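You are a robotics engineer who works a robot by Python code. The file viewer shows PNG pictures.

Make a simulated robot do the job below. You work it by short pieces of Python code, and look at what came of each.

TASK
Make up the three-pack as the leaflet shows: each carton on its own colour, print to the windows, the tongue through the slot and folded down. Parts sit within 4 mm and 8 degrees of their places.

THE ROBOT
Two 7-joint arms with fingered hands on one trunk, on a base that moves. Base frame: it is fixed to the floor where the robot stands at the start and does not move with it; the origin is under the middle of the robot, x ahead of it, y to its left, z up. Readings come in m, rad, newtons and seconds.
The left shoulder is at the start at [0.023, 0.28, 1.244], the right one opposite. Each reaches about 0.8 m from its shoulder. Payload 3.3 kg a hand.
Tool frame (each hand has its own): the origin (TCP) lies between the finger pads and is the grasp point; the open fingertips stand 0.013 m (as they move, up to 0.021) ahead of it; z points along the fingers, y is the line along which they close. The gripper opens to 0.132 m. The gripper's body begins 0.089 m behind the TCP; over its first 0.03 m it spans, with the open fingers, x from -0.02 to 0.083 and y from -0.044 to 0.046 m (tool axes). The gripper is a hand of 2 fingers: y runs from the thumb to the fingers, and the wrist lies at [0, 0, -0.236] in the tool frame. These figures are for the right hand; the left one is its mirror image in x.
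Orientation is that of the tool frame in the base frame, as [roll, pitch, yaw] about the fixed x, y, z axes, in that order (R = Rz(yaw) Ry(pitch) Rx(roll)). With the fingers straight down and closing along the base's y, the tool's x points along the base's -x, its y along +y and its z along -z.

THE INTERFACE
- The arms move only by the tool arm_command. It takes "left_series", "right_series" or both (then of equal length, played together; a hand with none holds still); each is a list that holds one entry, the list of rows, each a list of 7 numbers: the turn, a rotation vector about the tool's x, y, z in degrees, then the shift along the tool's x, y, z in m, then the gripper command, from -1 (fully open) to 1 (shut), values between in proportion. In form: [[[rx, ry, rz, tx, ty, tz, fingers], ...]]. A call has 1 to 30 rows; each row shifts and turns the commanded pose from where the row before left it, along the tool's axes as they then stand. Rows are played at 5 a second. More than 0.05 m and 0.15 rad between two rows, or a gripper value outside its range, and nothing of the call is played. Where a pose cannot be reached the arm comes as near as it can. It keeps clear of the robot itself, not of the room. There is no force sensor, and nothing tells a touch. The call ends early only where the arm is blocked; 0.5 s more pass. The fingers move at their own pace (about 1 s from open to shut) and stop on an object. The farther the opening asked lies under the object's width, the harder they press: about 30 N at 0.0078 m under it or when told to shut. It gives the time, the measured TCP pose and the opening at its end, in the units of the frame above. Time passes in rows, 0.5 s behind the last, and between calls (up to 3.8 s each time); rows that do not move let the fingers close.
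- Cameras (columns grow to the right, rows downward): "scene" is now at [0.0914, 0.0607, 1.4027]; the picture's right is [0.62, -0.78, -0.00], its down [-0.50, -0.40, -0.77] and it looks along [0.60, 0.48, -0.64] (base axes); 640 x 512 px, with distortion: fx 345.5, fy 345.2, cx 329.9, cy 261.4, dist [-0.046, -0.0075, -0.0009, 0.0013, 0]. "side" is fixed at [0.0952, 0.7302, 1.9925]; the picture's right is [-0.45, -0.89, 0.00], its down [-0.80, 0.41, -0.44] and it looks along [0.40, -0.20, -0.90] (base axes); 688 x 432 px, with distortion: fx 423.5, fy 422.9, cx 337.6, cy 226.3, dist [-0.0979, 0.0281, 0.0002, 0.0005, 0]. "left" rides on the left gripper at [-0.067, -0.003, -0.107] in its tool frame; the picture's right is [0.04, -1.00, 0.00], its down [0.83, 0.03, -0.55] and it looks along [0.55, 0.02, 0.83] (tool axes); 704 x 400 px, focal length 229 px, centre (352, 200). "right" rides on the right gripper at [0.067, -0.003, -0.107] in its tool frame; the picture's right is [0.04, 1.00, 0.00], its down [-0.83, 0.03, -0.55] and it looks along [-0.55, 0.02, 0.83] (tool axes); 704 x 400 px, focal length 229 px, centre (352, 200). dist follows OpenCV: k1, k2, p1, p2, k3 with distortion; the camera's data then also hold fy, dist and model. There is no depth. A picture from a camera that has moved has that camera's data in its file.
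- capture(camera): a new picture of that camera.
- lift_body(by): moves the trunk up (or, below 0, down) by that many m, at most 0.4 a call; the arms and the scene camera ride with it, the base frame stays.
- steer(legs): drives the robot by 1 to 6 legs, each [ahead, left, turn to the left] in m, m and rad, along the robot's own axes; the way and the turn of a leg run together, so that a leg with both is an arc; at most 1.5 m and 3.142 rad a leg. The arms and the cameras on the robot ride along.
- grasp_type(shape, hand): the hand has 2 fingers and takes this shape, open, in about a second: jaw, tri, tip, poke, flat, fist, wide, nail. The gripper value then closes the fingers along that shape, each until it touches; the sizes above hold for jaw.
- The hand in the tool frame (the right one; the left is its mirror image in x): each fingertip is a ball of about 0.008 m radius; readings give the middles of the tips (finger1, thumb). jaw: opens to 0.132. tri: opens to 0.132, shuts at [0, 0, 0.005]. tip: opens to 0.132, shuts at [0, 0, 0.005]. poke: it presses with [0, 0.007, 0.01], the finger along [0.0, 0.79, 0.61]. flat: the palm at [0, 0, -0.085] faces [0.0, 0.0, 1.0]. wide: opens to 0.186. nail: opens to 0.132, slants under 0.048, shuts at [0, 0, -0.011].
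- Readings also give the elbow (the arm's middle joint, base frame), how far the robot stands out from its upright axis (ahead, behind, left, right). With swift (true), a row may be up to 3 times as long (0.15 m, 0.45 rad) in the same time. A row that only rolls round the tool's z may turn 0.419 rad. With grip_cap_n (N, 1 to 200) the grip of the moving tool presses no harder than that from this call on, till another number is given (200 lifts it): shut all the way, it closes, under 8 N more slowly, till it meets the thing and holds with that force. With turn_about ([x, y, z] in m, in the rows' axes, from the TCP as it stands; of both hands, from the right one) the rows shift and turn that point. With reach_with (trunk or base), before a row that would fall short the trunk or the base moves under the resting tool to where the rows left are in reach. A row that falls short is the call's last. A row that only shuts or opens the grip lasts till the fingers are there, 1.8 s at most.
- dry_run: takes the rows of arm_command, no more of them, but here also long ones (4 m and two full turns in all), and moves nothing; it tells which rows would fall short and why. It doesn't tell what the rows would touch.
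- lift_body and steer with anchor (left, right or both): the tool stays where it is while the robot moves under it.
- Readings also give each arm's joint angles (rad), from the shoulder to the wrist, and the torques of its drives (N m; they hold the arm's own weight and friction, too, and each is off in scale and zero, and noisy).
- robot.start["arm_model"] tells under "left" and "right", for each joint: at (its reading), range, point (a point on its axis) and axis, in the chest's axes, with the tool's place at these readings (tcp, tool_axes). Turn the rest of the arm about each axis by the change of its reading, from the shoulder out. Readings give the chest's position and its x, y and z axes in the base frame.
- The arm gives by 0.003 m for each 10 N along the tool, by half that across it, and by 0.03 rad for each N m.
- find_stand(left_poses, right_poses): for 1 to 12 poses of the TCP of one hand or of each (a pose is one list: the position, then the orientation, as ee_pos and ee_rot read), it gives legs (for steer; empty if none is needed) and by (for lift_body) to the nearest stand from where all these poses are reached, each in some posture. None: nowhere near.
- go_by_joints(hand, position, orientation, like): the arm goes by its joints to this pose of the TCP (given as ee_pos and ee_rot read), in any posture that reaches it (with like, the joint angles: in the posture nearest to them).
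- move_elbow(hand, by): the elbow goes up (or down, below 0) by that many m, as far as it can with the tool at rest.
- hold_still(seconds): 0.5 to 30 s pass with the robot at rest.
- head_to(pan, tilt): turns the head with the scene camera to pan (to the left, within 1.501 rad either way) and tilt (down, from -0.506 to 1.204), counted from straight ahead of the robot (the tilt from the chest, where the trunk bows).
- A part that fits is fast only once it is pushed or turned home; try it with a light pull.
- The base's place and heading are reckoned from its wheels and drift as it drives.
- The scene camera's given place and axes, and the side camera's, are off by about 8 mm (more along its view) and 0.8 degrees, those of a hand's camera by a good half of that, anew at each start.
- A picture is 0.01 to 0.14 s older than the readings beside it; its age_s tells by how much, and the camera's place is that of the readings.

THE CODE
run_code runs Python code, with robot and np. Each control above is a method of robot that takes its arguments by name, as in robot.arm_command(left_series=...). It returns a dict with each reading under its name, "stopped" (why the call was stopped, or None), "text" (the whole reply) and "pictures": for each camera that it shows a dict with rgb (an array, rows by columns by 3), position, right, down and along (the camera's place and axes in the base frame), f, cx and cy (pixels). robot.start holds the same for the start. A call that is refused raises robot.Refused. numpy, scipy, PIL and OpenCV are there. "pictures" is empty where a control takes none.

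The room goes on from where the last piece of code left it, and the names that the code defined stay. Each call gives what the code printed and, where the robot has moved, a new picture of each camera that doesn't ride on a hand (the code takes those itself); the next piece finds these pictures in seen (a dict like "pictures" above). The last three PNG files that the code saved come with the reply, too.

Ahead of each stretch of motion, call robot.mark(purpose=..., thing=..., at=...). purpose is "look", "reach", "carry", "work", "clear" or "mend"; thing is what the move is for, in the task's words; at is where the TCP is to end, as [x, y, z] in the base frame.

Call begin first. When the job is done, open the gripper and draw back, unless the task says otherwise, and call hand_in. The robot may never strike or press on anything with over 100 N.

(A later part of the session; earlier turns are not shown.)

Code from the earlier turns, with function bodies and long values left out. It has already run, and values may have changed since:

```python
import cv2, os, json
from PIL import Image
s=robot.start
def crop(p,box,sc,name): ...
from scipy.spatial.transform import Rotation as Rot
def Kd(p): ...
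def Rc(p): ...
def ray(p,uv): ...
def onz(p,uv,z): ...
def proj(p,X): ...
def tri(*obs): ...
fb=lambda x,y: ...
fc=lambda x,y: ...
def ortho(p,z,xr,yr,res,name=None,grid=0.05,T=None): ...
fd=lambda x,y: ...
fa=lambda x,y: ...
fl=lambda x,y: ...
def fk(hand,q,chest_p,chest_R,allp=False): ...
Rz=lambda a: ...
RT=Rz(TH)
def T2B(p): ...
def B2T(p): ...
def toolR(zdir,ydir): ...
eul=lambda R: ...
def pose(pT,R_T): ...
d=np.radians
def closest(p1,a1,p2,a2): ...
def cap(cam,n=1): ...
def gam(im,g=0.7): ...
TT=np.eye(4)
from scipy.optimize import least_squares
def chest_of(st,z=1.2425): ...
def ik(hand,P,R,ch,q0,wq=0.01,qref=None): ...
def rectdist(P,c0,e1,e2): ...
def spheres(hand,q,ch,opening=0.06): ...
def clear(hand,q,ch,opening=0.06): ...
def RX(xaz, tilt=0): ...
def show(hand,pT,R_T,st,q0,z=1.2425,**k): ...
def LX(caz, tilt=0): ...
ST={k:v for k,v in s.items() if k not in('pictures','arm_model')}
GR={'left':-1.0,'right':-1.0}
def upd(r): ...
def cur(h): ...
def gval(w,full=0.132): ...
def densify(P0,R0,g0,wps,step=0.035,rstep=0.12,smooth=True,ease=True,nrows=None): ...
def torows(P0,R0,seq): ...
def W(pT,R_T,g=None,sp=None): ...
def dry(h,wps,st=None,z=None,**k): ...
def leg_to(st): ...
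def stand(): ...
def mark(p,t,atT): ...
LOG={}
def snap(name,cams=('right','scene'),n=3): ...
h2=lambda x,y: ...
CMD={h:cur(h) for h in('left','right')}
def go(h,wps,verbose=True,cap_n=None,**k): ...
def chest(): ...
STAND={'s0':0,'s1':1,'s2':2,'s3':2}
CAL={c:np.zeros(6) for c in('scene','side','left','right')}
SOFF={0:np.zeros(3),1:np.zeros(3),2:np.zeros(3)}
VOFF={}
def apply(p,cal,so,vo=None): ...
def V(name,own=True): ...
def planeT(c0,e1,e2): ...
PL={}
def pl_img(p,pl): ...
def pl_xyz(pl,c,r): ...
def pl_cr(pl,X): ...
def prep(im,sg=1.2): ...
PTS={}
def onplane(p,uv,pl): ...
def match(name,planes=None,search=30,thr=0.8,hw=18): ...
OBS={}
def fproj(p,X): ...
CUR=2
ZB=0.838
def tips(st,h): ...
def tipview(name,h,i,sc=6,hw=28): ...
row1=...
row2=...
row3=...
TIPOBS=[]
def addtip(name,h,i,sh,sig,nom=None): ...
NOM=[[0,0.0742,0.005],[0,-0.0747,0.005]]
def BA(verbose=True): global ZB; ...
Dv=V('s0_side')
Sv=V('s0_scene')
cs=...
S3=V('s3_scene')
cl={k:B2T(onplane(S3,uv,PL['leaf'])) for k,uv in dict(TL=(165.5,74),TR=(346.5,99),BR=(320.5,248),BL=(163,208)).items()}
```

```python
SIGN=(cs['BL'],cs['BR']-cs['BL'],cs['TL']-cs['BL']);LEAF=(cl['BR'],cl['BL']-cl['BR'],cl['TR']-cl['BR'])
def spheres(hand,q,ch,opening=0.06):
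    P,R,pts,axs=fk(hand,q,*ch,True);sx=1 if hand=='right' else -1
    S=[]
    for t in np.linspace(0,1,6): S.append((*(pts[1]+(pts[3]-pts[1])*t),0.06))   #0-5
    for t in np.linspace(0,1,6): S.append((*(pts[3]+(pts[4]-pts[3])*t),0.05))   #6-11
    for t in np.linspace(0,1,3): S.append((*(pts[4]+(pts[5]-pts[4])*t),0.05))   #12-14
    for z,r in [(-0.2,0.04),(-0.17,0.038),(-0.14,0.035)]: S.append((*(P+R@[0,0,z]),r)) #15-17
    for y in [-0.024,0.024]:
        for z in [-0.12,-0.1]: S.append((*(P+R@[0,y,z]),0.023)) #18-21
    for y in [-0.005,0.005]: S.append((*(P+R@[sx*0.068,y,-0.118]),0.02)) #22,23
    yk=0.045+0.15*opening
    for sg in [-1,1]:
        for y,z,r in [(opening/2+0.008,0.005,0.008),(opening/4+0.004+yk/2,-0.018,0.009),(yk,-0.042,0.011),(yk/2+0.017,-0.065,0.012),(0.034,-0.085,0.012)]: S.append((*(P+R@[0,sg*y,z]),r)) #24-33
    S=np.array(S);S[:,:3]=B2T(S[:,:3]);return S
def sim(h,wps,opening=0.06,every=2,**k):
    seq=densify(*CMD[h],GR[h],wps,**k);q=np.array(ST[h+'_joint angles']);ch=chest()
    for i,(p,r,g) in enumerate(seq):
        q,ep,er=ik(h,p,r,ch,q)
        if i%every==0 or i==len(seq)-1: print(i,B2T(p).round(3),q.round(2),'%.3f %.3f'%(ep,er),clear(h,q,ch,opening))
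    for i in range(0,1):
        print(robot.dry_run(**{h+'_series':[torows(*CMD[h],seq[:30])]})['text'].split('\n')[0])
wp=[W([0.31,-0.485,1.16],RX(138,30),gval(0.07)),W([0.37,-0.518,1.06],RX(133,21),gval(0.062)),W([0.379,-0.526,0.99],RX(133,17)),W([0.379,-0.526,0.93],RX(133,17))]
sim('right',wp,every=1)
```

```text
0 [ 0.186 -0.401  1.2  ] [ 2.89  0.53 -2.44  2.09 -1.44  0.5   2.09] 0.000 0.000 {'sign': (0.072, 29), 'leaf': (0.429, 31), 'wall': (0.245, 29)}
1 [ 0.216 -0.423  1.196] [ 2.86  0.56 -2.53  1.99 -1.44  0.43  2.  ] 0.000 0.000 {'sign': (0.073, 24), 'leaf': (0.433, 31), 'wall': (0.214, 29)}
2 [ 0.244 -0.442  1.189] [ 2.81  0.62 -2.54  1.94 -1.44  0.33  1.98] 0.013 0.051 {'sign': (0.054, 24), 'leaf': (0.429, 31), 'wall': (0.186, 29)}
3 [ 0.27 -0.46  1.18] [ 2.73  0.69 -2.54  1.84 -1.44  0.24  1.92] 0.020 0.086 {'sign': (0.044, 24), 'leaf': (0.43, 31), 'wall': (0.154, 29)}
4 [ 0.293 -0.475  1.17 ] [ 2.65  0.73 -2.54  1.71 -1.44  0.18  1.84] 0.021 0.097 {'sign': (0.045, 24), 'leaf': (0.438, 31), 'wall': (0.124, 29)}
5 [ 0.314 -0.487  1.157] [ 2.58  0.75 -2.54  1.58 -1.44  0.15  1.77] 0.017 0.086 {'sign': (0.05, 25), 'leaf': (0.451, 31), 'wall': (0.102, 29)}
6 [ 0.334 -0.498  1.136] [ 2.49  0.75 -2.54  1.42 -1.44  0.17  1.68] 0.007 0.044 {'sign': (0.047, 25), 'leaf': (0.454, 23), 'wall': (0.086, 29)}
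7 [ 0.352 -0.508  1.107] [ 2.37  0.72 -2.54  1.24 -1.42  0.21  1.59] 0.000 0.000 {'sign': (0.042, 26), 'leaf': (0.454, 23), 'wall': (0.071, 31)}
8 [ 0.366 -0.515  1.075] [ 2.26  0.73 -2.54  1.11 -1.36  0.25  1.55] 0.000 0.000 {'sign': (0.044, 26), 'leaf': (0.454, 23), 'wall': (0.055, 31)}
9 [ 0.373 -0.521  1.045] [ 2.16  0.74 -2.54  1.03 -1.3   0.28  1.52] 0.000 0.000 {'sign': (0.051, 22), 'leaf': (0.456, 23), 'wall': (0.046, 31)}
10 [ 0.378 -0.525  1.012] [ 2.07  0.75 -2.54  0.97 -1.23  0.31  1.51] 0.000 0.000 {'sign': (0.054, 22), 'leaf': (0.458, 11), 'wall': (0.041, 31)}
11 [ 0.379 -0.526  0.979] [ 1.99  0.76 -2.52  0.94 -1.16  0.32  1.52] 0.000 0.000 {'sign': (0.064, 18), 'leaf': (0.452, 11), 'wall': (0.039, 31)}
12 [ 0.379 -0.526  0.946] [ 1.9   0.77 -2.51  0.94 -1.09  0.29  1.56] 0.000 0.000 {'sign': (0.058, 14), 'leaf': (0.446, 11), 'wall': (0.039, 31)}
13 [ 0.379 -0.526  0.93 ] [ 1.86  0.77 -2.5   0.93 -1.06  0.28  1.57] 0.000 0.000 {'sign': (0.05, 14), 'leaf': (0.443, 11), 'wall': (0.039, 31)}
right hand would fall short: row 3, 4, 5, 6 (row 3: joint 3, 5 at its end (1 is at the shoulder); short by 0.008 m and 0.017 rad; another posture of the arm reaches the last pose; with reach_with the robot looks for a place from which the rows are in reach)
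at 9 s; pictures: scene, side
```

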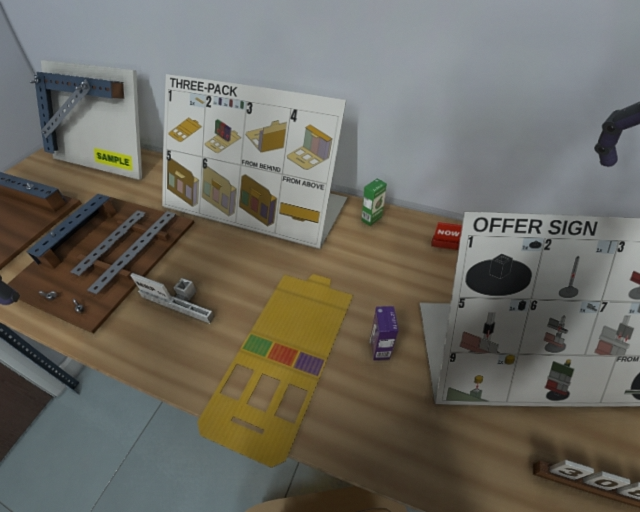

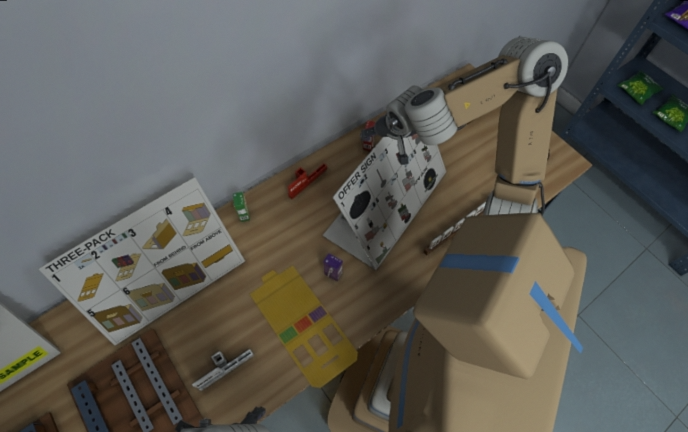

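```python
def RG(xaz,tilt,laz):
    l=np.array([np.cos(d(laz)),np.sin(d(laz)),0]);ax=np.cross([0,0,1.],l)
    return Rot.from_rotvec(ax*d(tilt)).as_matrix()@RX(xaz,0)
wp=[W([0.30,-0.46,1.165],RG(145,34,163),gval(0.07)),W([0.37,-0.515,1.065],RG(134,22,138),gval(0.062)),W([0.379,-0.526,0.99],RX(133,17)),W([0.379,-0.526,0.93],RX(133,17))]
sim('right',wp,every=1)
```

```text
0 [ 0.187 -0.398  1.199] [ 2.89  0.55 -2.42  2.1  -1.43  0.48  2.1 ] 0.000 0.000 {'sign': (0.073, 29), 'leaf': (0.427, 31), 'wall': (0.245, 29)}
1 [ 0.218 -0.413  1.195] [ 2.88  0.6  -2.49  2.04 -1.42  0.38  2.03] 0.000 0.000 {'sign': (0.069, 24), 'leaf': (0.427, 31), 'wall': (0.213, 29)}
2 [ 0.247 -0.429  1.188] [ 2.85  0.67 -2.54  1.99 -1.41  0.28  1.98] 0.000 0.000 {'sign': (0.056, 24), 'leaf': (0.43, 31), 'wall': (0.184, 29)}
3 [ 0.273 -0.443  1.178] [ 2.8   0.75 -2.54  1.94 -1.42  0.17  1.92] 0.000 0.000 {'sign': (0.049, 24), 'leaf': (0.435, 31), 'wall': (0.157, 29)}
4 [ 0.296 -0.458  1.167] [ 2.76  0.83 -2.54  1.89 -1.41  0.08  1.88] 0.000 0.000 {'sign': (0.047, 24), 'leaf': (0.442, 31), 'wall': (0.133, 29)}
5 [ 0.318 -0.472  1.152] [ 2.68  0.84 -2.54  1.74 -1.4   0.08  1.79] 0.000 0.000 {'sign': (0.048, 25), 'leaf': (0.449, 31), 'wall': (0.11, 29)}
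6 [ 0.338 -0.488  1.13 ] [ 2.56  0.83 -2.54  1.56 -1.38  0.1   1.7 ] 0.000 0.000 {'sign': (0.046, 26), 'leaf': (0.458, 31), 'wall': (0.088, 29)}
7 [ 0.356 -0.502  1.102] [ 2.43  0.81 -2.54  1.37 -1.35  0.14  1.63] 0.000 0.000 {'sign': (0.041, 26), 'leaf': (0.457, 23), 'wall': (0.069, 29)}
8 [ 0.368 -0.513  1.073] [ 2.29  0.77 -2.54  1.19 -1.32  0.21  1.58] 0.000 0.000 {'sign': (0.046, 26), 'leaf': (0.455, 23), 'wall': (0.056, 31)}
9 [ 0.374 -0.52   1.044] [ 2.19  0.76 -2.54  1.08 -1.28  0.26  1.54] 0.000 0.000 {'sign': (0.049, 22), 'leaf': (0.456, 23), 'wall': (0.047, 31)}
10 [ 0.378 -0.525  1.011] [ 2.08  0.76 -2.54  0.99 -1.22  0.3   1.52] 0.000 0.000 {'sign': (0.054, 22), 'leaf': (0.459, 23), 'wall': (0.041, 31)}
11 [ 0.379 -0.526  0.979] [ 1.99  0.76 -2.53  0.94 -1.16  0.32  1.53] 0.000 0.000 {'sign': (0.064, 18), 'leaf': (0.452, 11), 'wall': (0.039, 31)}
12 [ 0.379 -0.526  0.946] [ 1.91  0.76 -2.51  0.94 -1.09  0.3   1.56] 0.000 0.000 {'sign': (0.058, 14), 'leaf': (0.446, 11), 'wall': (0.039, 31)}
13 [ 0.379 -0.526  0.93 ] [ 1.86  0.76 -2.5   0.93 -1.06  0.29  1.57] 0.000 0.000 {'sign': (0.05, 14), 'leaf': (0.443, 11), 'wall': (0.039, 31)}
every row is in reach
at 9 s; pictures: scene, side
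```

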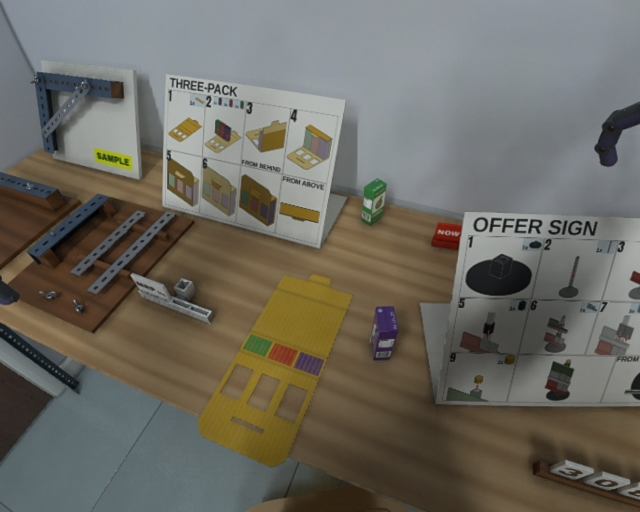

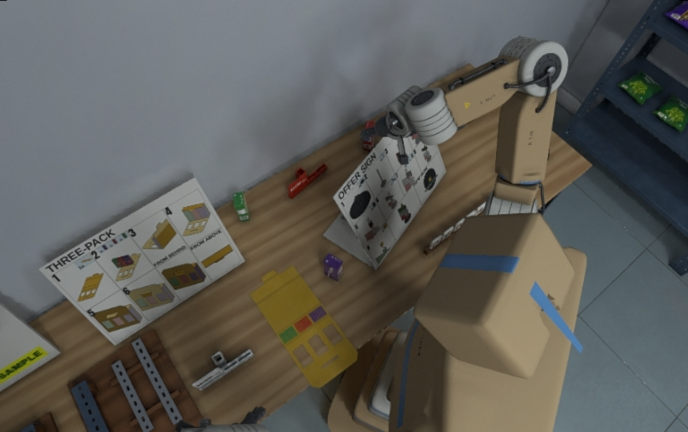

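```python
r=go('right',[wp[0],wp[1],W([0.378,-0.525,1.0],RX(133,17),gval(0.062))])
print(clear('right',ST['right_joint angles'],chest(),0.06))
o=snap('s4',('right','side'));STAND['s4']=2
crop(gam(o['right']['rgb']),(0,0,704,400),2,'a.png')
crop(gam(o['side']['rgb']),(320,60,480,200),6,'b.png')
```

```text
right n=12 t=12.6 T [ 0.3802 -0.5259  1.0015] err [ 2.2 -0.9  1.5] rot [ 0.08 -0.27  0.29] w 0.0619 q [2.0, 0.792, -2.379, 0.904, -1.29, 0.236, 1.419] elbow [ 0.115 -0.515  1.314] chest [0.1102, 0.4251, 1.244]
{'sign': (0.055, 22), 'leaf': (0.464, 23), 'wall': (0.04, 31)}
at 13 s; pictures: scene, side, a.png, b.png
```

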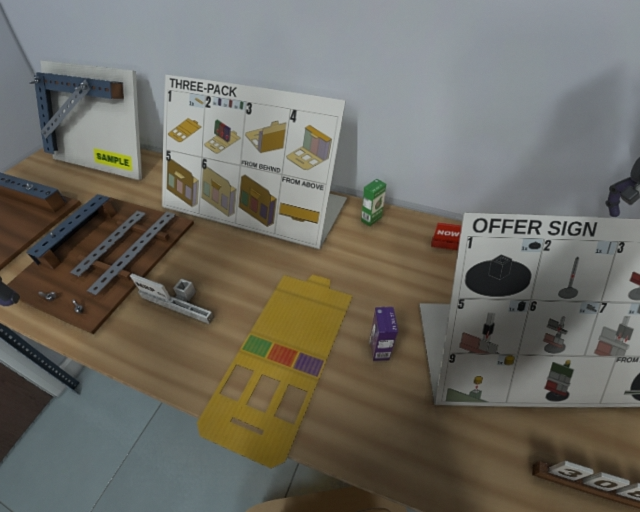

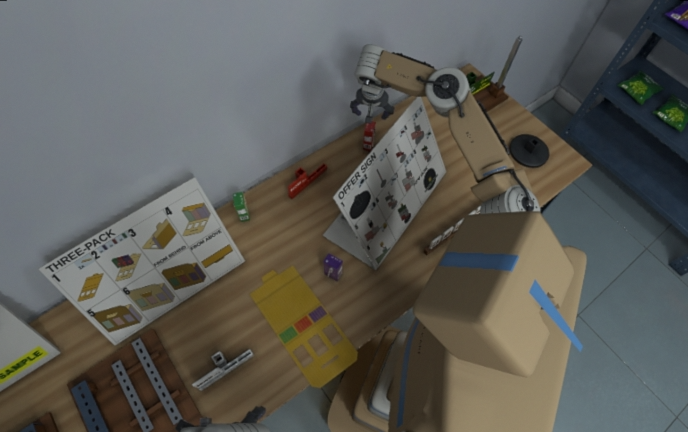

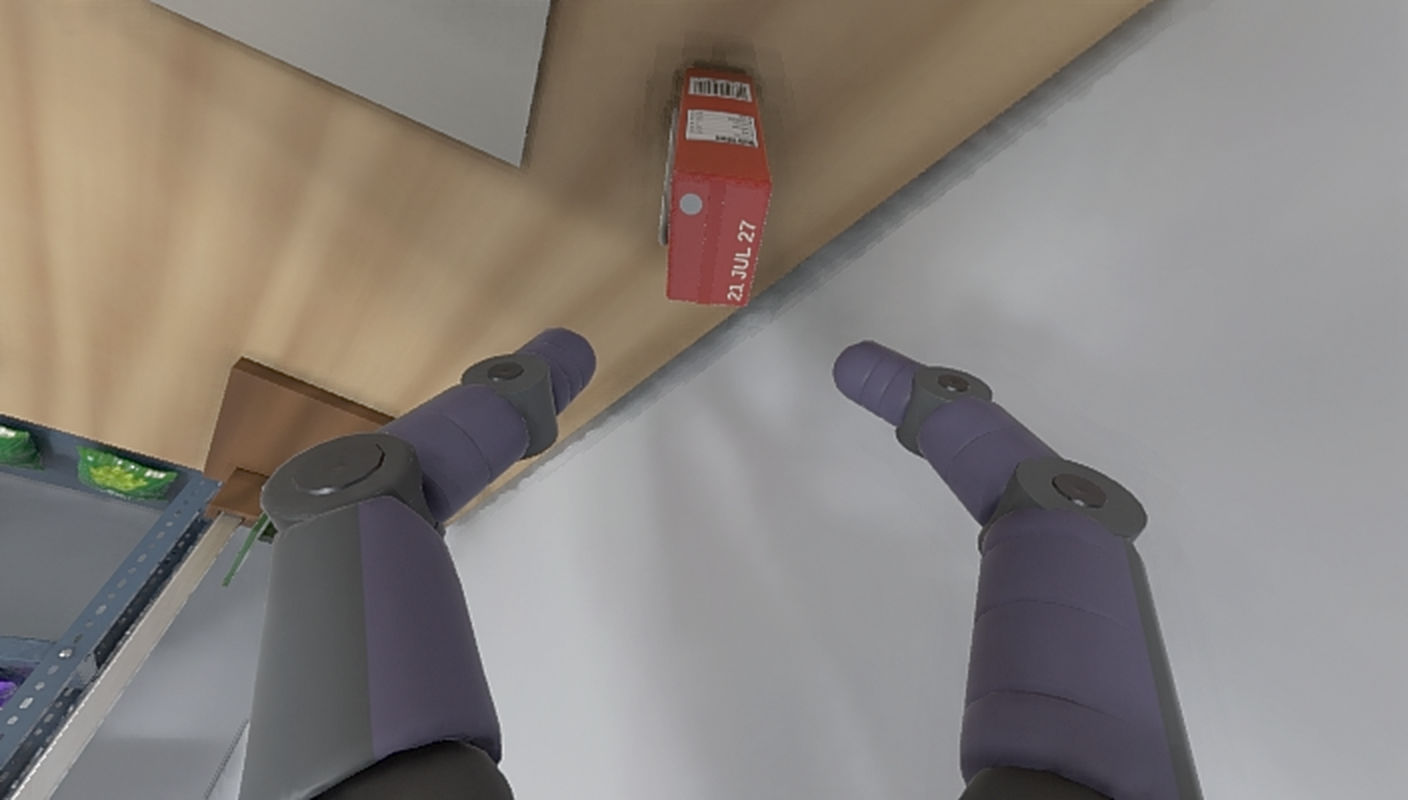

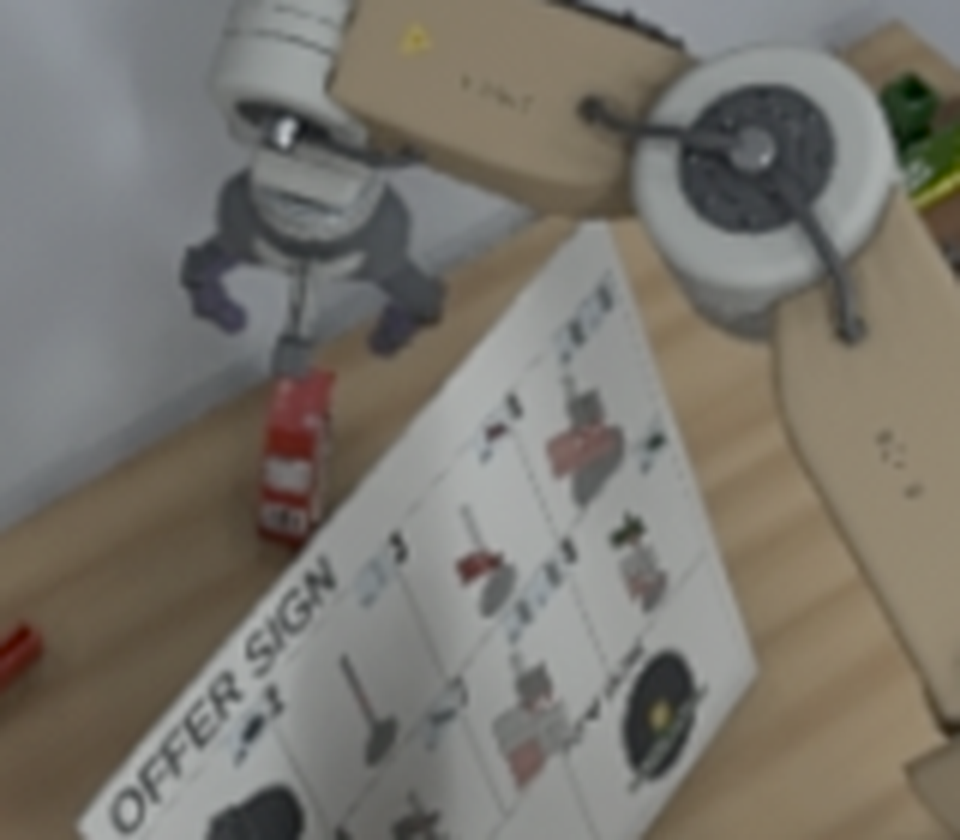

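```python
def zoom(p,box,sc,name=None,g=0.7,wire=None,ticks=10):
    x0,y0,x1,y1=box
    im=np.array(Image.fromarray(gam(p['rgb'],g)).crop(box).resize(((x1-x0)*sc,(y1-y0)*sc),Image.BICUBIC))
    if ticks:
        for x in range(-(-x0//ticks)*ticks,x1,ticks): c=int((x+.5-x0)*sc);cv2.line(im,(c,0),(c,6),(255,255,0),1);cv2.putText(im,str(x),(c-10,17),0,0.35,(255,255,0),1)
        for y in range(-(-y0//ticks)*ticks,y1,ticks): c=int((y+.5-y0)*sc);cv2.line(im,(0,c),(6,c),(255,255,0),1);cv2.putText(im,str(y),(8,c+4),0,0.35,(255,255,0),1)
    if wire is not None:
        for a,b in wire:
            for q in proj(p,np.linspace(a,b,14)):
                q=(q+.5-[x0,y0])*sc;cv2.circle(im,(int(round(q[0])),int(round(q[1]))),1,(0,255,255),-1)
    if name: Image.fromarray(im).save(name)
    return im
def hcat(ims,name):
    H=max(i.shape[0] for i in ims);Image.fromarray(np.hstack([np.pad(i,((0,H-i.shape[0]),(0,4),(0,0))) for i in ims])).save(name)
R4=V('s4_right')
hcat([zoom(R4,(320,25,400,160),8),zoom(V('s2_right'),(230,115,290,180),12)],'a.png')
```

```text
at 13 s; pictures: a.png
```

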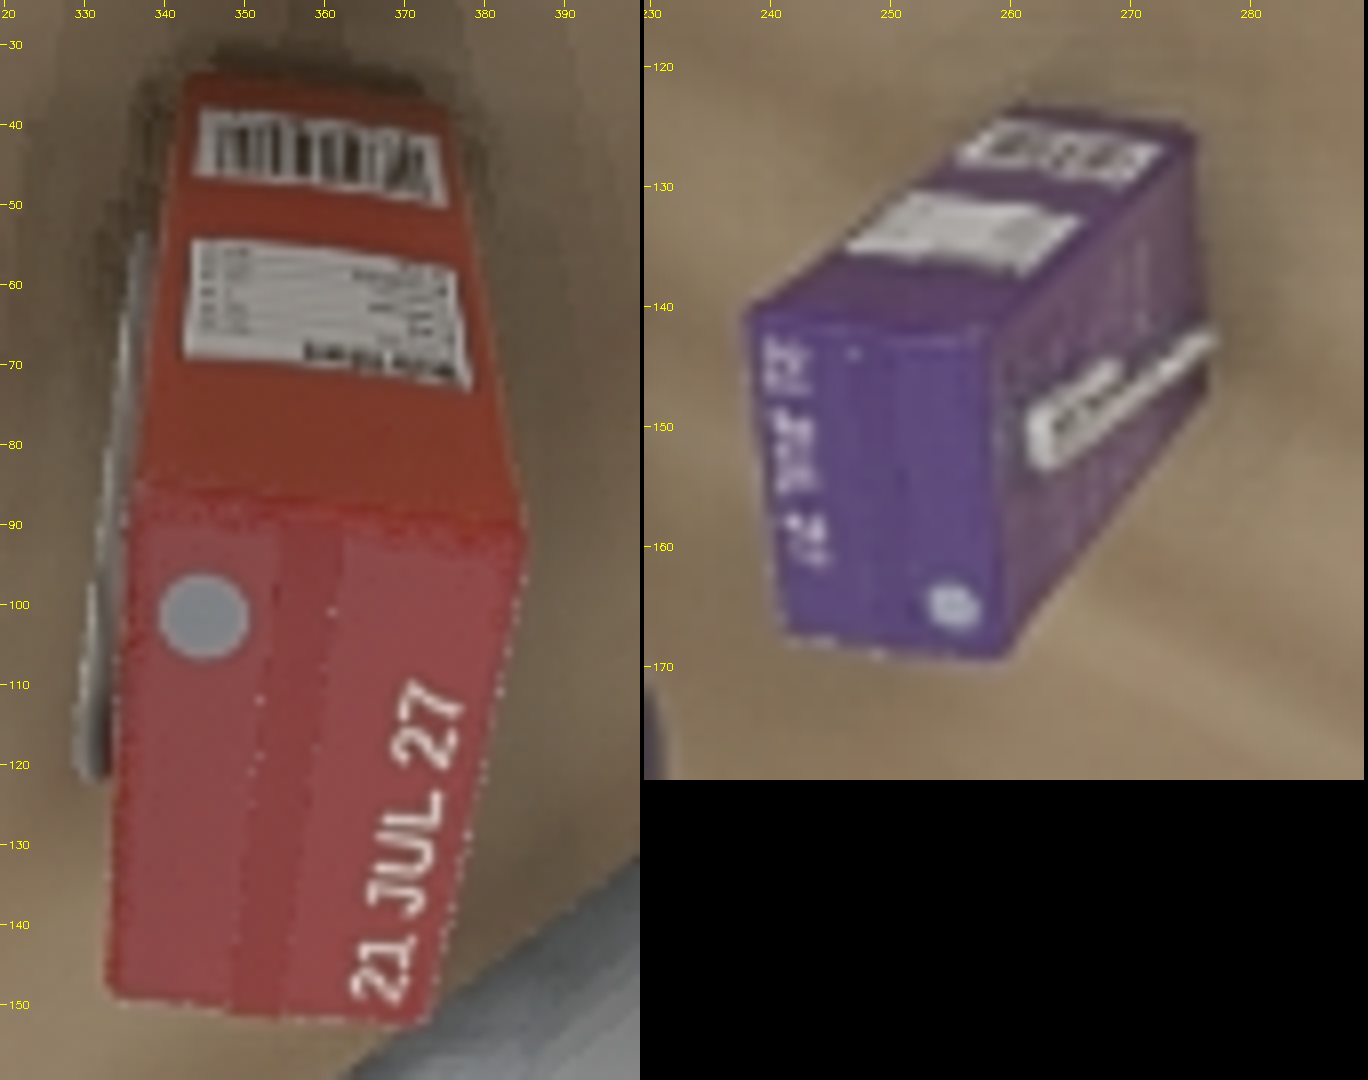

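```python
def zp(box,sc,off=0): return lambda x,y:(box[0]+(x-off+.5)/sc-.5,box[1]+(y+.5)/sc-.5)
def cpt(pose,dim,k):
    u,v,az,z0=pose;return T2B(Rz(az)@np.array([k[0]*dim[0]/2,k[1]*dim[1]/2,k[2]*dim[2]])+[u,v,z0])
z1=zp((320,25),8);z2=zp((230,115),12,644)
ob_red=[(R4,k,z1(*p)) for k,p in {(-1,1,1):(131,487),(1,1,1):(529,522),(-1,-1,1):(104,996),(1,-1,1):(428,1027),(-1,1,0):(184,70),(1,1,0):(447,101)}.items()]
R2v=V('s2_right')
ob_pur=[(R2v,k,z2(*p)) for k,p in {(1,-1,1):(741,308),(-1,-1,1):(990,322),(1,1,1):(782,640),(-1,1,1):(1010,662),(1,-1,0):(1010,102),(-1,-1,0):(1195,122),(-1,1,0):(1210,395)}.items()]
ZT=ZB-0.002
def f(x):
    r=[]
    for ob,p in((ob_red,x[3:6]),(ob_pur,x[6:9])):
        for cam,k,uv in ob: r+=list(proj(cam,cpt((*p,ZT),x[:3],k))[0]-uv)
    return r
r=least_squares(f,[.028,.042,.09,.379,-.526,d(43),.068,-.16,d(-66)],x_scale=0.01);x=r.x;print(x[:3],x[3:5],np.degrees(x[5]),x[6:8],np.degrees(x[8]),np.round(r.fun,1))
DIM=x[:3];RED=(*x[3:6],ZT);PUR=(*x[6:9],ZT)
# straw on the purple's back plane
def onback(cam,uv,pose,off=0.002):
    n=RT@Rz(pose[2])@[1,0,0];c=cpt(pose,DIM,(-1,0,0))-n*off;o,v=ray(cam,uv);X=o+v*((c-o)@n)/(v@n)
    return (B2T(X)-[pose[0],pose[1],pose[3]])@Rz(pose[2])
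for p in [(1040,415),(1045,460),(1115,370),(1210,338)]: print(onback(R2v,z2(*p),PUR))
a=ortho(R2v,ZB,(-0.18,0.19),(-0.1,0.09),0.00035,None,0.01,TT)
b=ortho(V('s3_scene'),ZB,(-0.18,0.19),(-0.1,0.09),0.00035,None,0.01,TT);hcat([a,b],'a.png')
```

```text
[0.0288 0.0453 0.0964] [ 0.3774 -0.5252] 40.04805760737331 [ 0.0683 -0.1608] -65.02638733463128 [-0.3 -0.2 -0.1  0.5  0.6  0.2 -0.4 -0.4 -0.4 -0.1  0.7 -0.  -0.  -0.5 -0.9  0.8  0.5 -0.3  0.   0.  -0.2 -0.5  0.4 -0.1  0.3  0.7]
[-0.0164 -0.0073  0.0836]
[-0.0164 -0.0009  0.0832]
[-0.0164 -0.0023  0.0529]
[-0.0164  0.009   0.0069]
at 13 s; pictures: a.png
```

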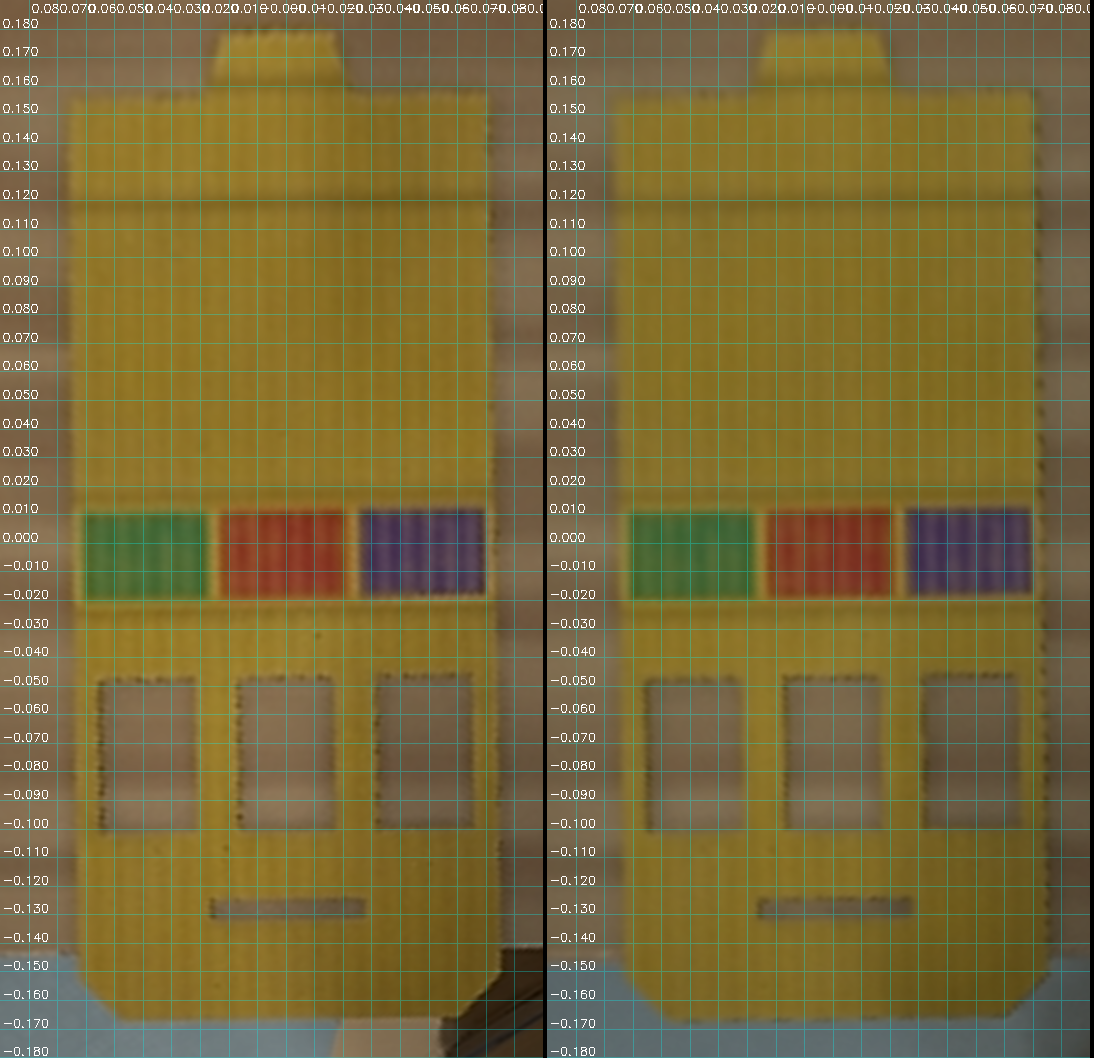

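```python
def tcp_for(tipT,R_T): return np.array(tipT)-0.005*R_T[:,2]
Rg=RX(130,17);ztip=ZT+DIM[2]-0.009
pg=tcp_for([RED[0],RED[1],ztip],Rg);print(pg)
mark('reach','red carton',pg)
r=go('right',[W(pg+[-0.001,0.0005,0.03],Rg,gval(0.055)),W(pg+[-0.001,0.0005,-0.0005],Rg,gval(0.048),0.018)])
o=snap('s5',('right',));STAND['s5']=2
def wire(pose,dim=None):
    dim=DIM if dim is None else dim;E=[]
    for z in(0,1):
        for a,b in(((1,1),(1,-1)),((1,-1),(-1,-1)),((-1,-1),(-1,1)),((-1,1),(1,1))): E.append((cpt(pose,dim,(*a,z)),cpt(pose,dim,(*b,z))))
    for a in((1,1),(1,-1),(-1,-1),(-1,1)): E.append((cpt(pose,dim,(*a,0)),cpt(pose,dim,(*a,1))))
    return E
zoom(V('s5_right'),(260,40,460,260),4,'a.png',wire=wire(RED))
print(B2T(tips(ST,'right')))
```

```text
[ 0.3765 -0.5241  0.944 ]
right n=4 t=13.8 T [ 0.376  -0.5234  0.9455] err [0.5 0.2 2. ] rot [-0.05 -0.23  0.33] w 0.0465 q [1.852, 0.803, -2.327, 0.906, -1.203, 0.185, 1.518] elbow [ 0.122 -0.512  1.283] chest [0.1103, 0.4252, 1.244]
[[ 0.4014 -0.5036  0.9397]
 [ 0.3524 -0.5454  0.9407]]
at 14 s; pictures: scene, side, a.png
```

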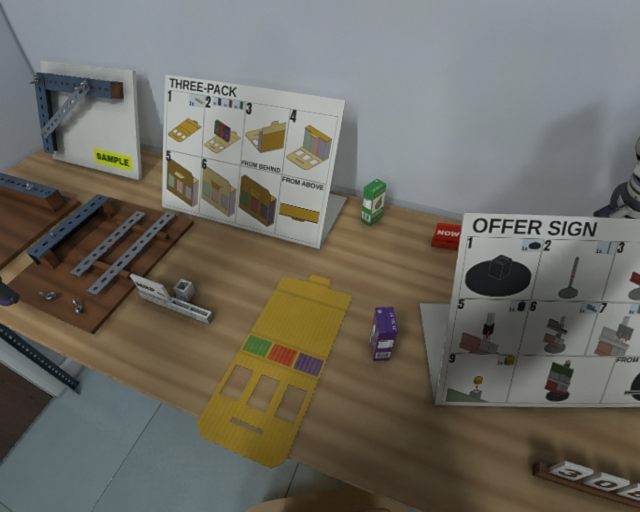

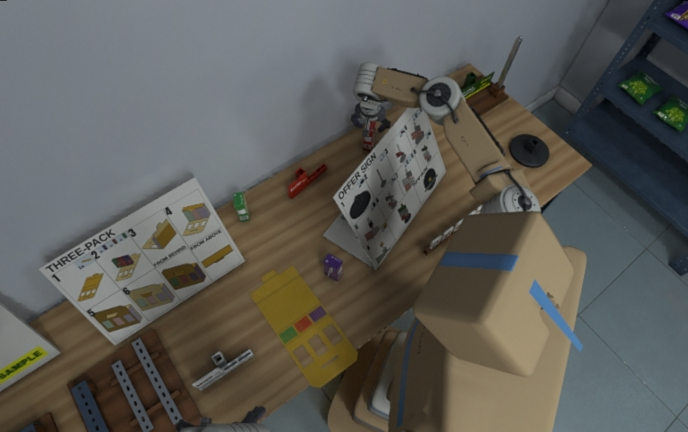

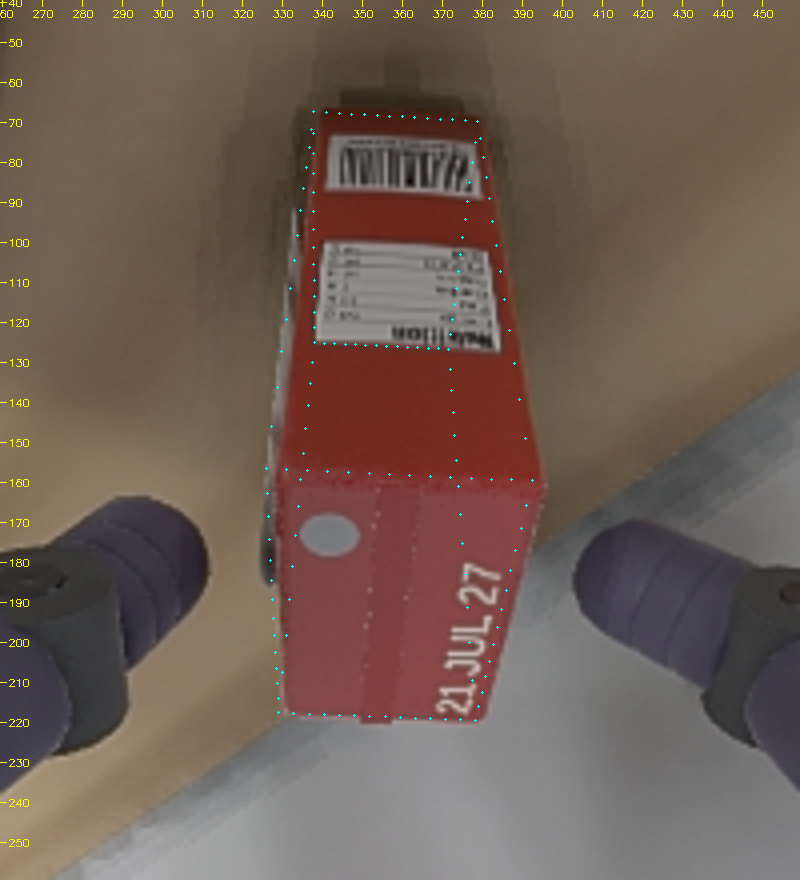

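```python
def grip(h,g,cap_n=None,dT=(0,0,0),n=1):
    P,R=CMD[h];P2=P+RT@np.array(dT,float)
    rows=torows(P,R,[(P2,R,g)]*n);kw={'grip_cap_n':cap_n} if cap_n else {}
    r=upd(robot.arm_command(**{h+'_series':[rows]},**kw));CMD[h]=(P2,R);GR[h]=g
    print('t',r['time'],'stop',r['stopped'],'w',r[h+'_gripper_width'],'tips',np.array(r[h+'_fingertips']).tolist(),'T',B2T(r[h+'_ee_pos']));return r
r=grip('right',1.0,15,dT=(0,0,-0.0015))
o=snap('s6',('right',));STAND['s6']=2
zoom(V('s6_right'),(260,40,460,260),4,'a.png',wire=wire(RED))
```

```text
t 14.5 stop None w 0.0317 tips [[-0.0006, 0.0255, 0.0045], [0.0001, -0.0239, 0.0053]] T [ 0.3761 -0.5248  0.9447]
at 14 s; pictures: scene, side, a.png
```

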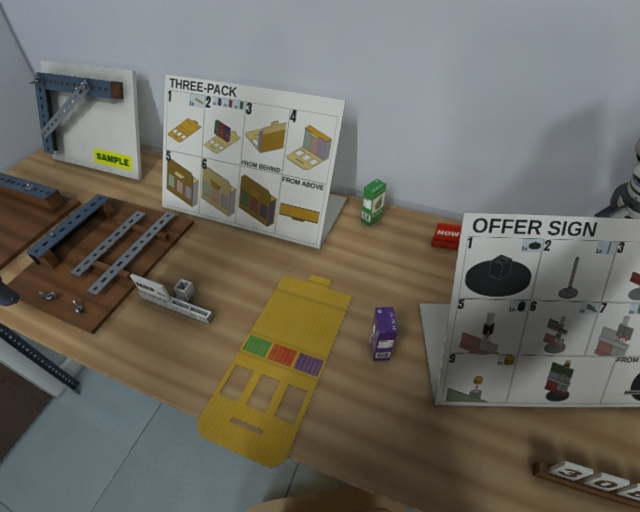

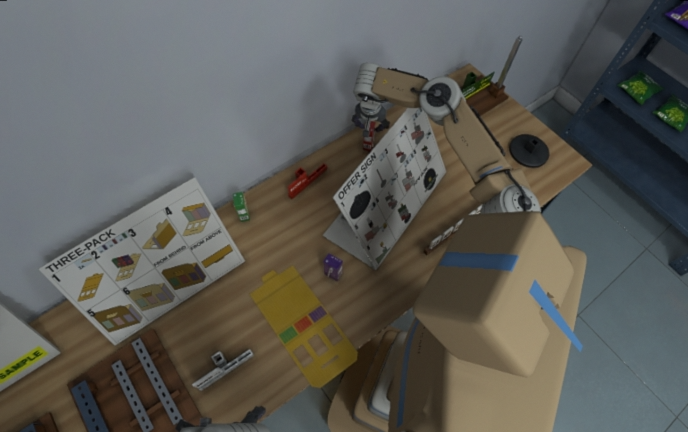

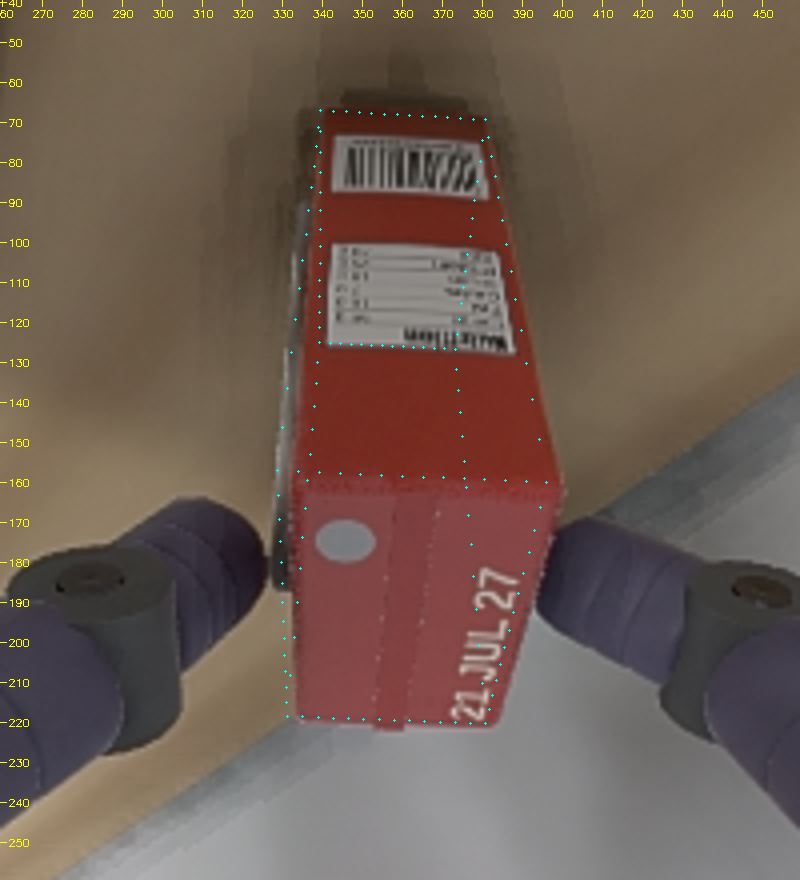

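```python
o=snap('s6',('right',))
zoom(V('s6_right'),(290,140,430,240),7,'a.png',g=0.5)
carry=[W([0.372,-0.522,1.0],RX(130,17)),W([0.366,-0.49,1.055],RX(132,17)),W([0.35,-0.38,1.075],RX(145,17)),W([0.32,-0.25,1.08],RX(165,17)),W([0.25,-0.125,1.075],RX(195,17)),W([0.13,-0.04,1.045],RX(235,17)),W([0.0,-0.009,0.985],RX(270,17))]
sim('right',carry,opening=0.032,step=0.04)
```

```text
0 [ 0.375 -0.523  0.962] [ 1.88  0.79 -2.33  0.89 -1.24  0.2   1.51] 0.000 0.000 {'sign': (0.061, 16), 'leaf': (0.447, 11), 'wall': (0.044, 31)}
2 [ 0.368 -0.506  1.04 ] [ 2.07  0.73 -2.34  0.9  -1.41  0.24  1.45] 0.000 0.000 {'sign': (0.056, 22), 'leaf': (0.443, 23), 'wall': (0.051, 31)}
4 [ 0.359 -0.442  1.068] [ 2.13  0.63 -2.34  1.   -1.44  0.29  1.5 ] 0.000 0.000 {'sign': (0.068, 22), 'leaf': (0.396, 23), 'wall': (0.066, 31)}
6 [ 0.346 -0.361  1.076] [ 2.12  0.49 -2.28  1.04 -1.43  0.32  1.51] 0.000 0.000 {'sign': (0.073, 22), 'leaf': (0.329, 31), 'wall': (0.087, 31)}
8 [ 0.33  -0.282  1.08 ] [ 2.1   0.35 -2.24  1.04 -1.39  0.35  1.47] 0.000 0.000 {'sign': (0.072, 22), 'leaf': (0.252, 31), 'wall': (0.112, 29)}
10 [ 0.306 -0.215  1.08 ] [ 2.1   0.24 -2.2   1.06 -1.34  0.37  1.4 ] 0.000 0.000 {'sign': (0.063, 22), 'leaf': (0.198, 31), 'wall': (0.142, 29)}
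12 [ 0.274 -0.156  1.077] [ 2.09  0.16 -2.16  1.1  -1.28  0.38  1.33] 0.000 0.000 {'sign': (0.059, 22), 'leaf': (0.17, 30), 'wall': (0.174, 24)}
14 [ 0.238 -0.113  1.074] [ 2.1   0.12 -2.11  1.19 -1.22  0.37  1.25] 0.000 0.000 {'sign': (0.066, 22), 'leaf': (0.158, 29), 'wall': (0.204, 24)}
16 [ 0.2   -0.079  1.066] [ 2.1   0.09 -2.07  1.28 -1.16  0.35  1.17] 0.000 0.000 {'sign': (0.078, 22), 'leaf': (0.166, 29), 'wall': (0.232, 26)}
18 [ 0.159 -0.052  1.054] [ 2.09  0.06 -2.04  1.37 -1.08  0.32  1.08] 0.000 0.000 {'sign': (0.092, 22), 'leaf': (0.174, 24), 'wall': (0.263, 26)}
20 [ 0.114 -0.035  1.04 ] [ 2.08  0.05 -2.01  1.49 -1.02  0.29  0.98] 0.000 0.000 {'sign': (0.106, 22), 'leaf': (0.191, 24), 'wall': (0.298, 26)}
22 [ 0.065 -0.022  1.019] [ 2.06  0.02 -2.    1.58 -0.94  0.24  0.88] 0.000 0.000 {'sign': (0.122, 22), 'leaf': (0.214, 24), 'wall': (0.339, 5)}
24 [ 0.013 -0.011  0.992] [ 2.01 -0.05 -2.    1.64 -0.87  0.2   0.77] 0.000 0.000 {'sign': (0.14, 22), 'leaf': (0.242, 24), 'wall': (0.345, 5)}
25 [-0.    -0.009  0.985] [ 2.   -0.07 -2.    1.65 -0.85  0.19  0.74] 0.000 0.000 {'sign': (0.145, 22), 'leaf': (0.248, 26), 'wall': (0.348, 5)}
every row is in reach
at 14 s; pictures: scene, side, a.png
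```

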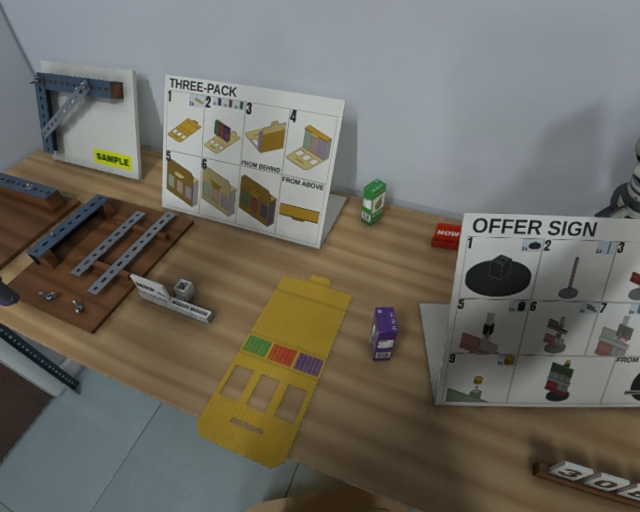

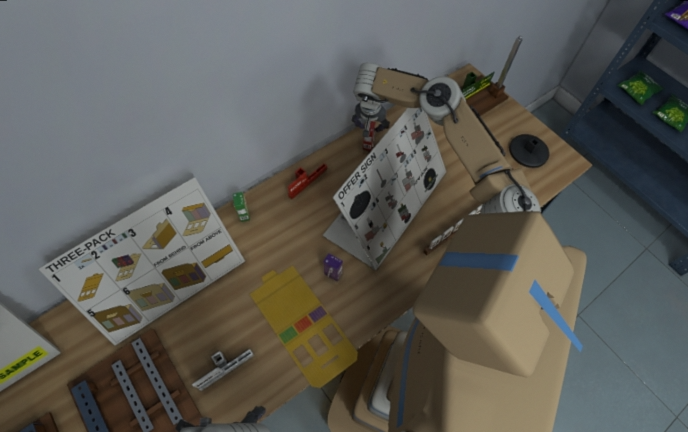

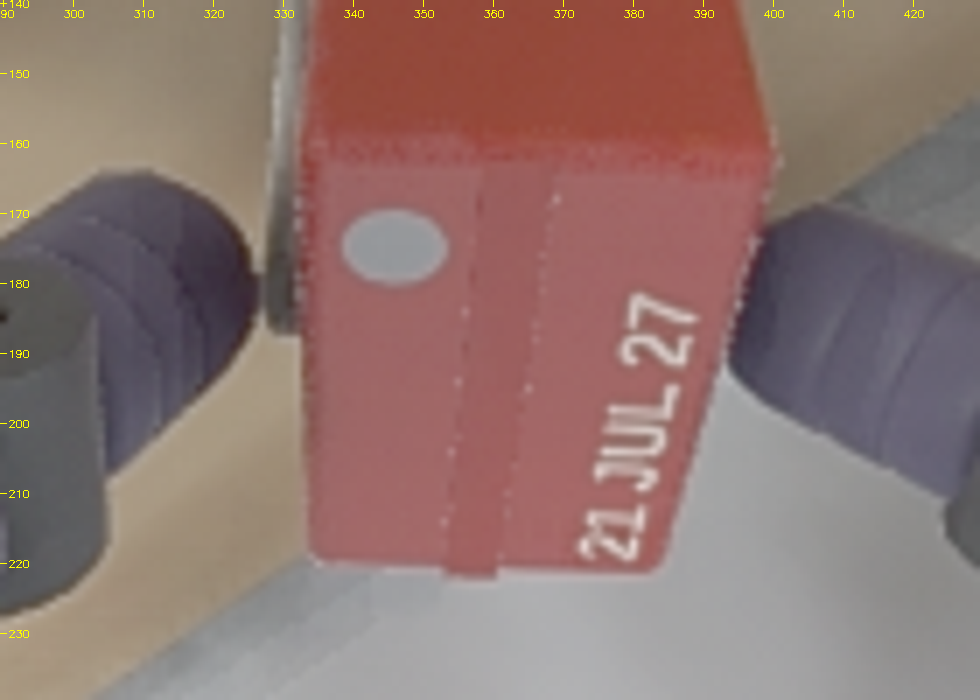

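```python
def heldshift(a,b,box=(335,70,390,215)):
    x0,y0,x1,y1=box;t=a['rgb'][y0:y1,x0:x1].astype('f4');w=b['rgb'][max(y0-25,0):y1+25,x0-25:x1+25].astype('f4')
    m=cv2.matchTemplate(w,t,cv2.TM_CCOEFF_NORMED);j,i=np.unravel_index(m.argmax(),m.shape);return i-25,j-min(25,y0),float(m.max())
mark('carry','red carton',[-0.004,-0.009,0.946])
r=go('right',[W([0.3745,-0.523,0.972],RX(130,17),None,0.015)])
o=snap('s7',('right',),1);STAND['s7']=2
sh=heldshift(LOG['s6_right'],o['right']);print(sh)
if abs(sh[0])<6 and abs(sh[1])<8 and sh[2]>0.8:
    r=go('right',[W([0.371,-0.518,1.02],RX(130,17))]+carry[1:],step=0.04)
    o=snap('s8',('right','scene'));STAND['s8']=2
    print(heldshift(LOG['s6_right'],o['right']))
crop(gam(o['right']['rgb']),(0,0,704,400),2,'a.png')
```

```text
right n=4 t=15.7 T [ 0.3756 -0.5228  0.9759] err [1.1 0.2 3.9] rot [ 0.01 -0.04 -0.05] w 0.0272 q [1.922, 0.799, -2.321, 0.906, -1.278, 0.194, 1.494] elbow [ 0.122 -0.516  1.3  ] chest [0.1105, 0.4251, 1.244]
(np.int64(2), np.int64(1), 0.7866190671920776)
at 16 s; pictures: scene, side, a.png
```

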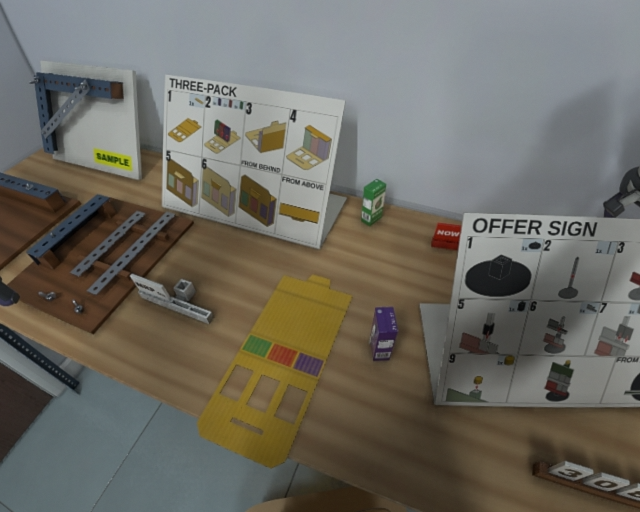

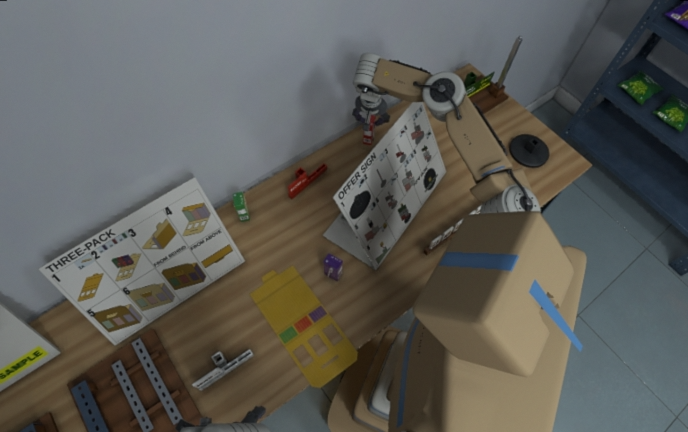

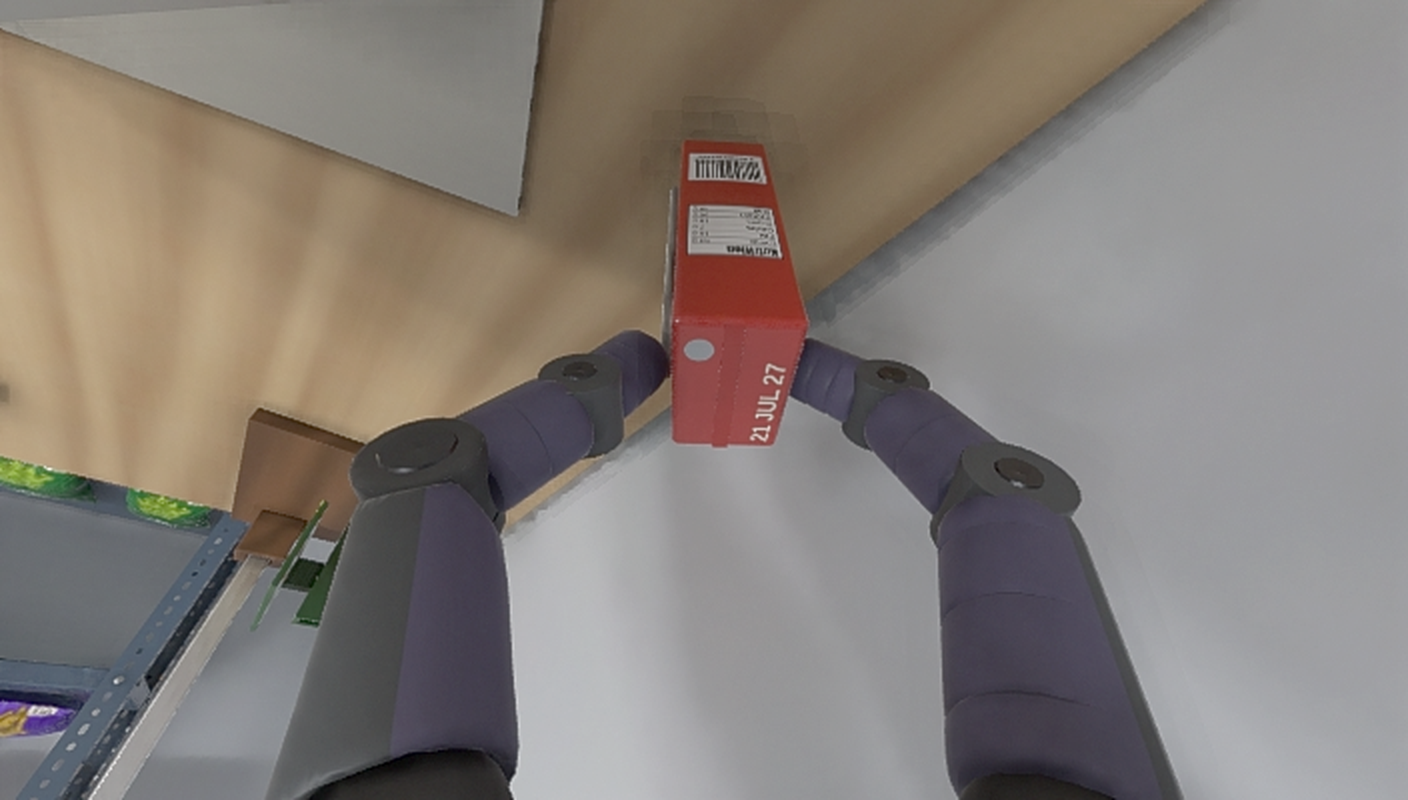

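```python
r=go('right',[W([0.371,-0.518,1.02],RX(130,17))]+carry[1:],step=0.04)
o=snap('s8',('right','scene'));STAND['s8']=2
print(heldshift(LOG['s7_right'],o['right']))
crop(gam(o['right']['rgb']),(0,0,704,400),2,'a.png')
```

```text
right n=25 t=21.7 T [ 0.0014 -0.0095  0.9873] err [ 1.4 -0.5  2.3] rot [ 0.07 -0.2   0.1 ] w 0.027 q [1.997, -0.037, -1.972, 1.686, -0.88, 0.162, 0.737] elbow [ 0.056 -0.285  1.351] chest [0.1087, 0.4274, 1.2443]
(np.int64(0), np.int64(0), 0.821970522403717)
at 22 s; pictures: scene, side, a.png
```

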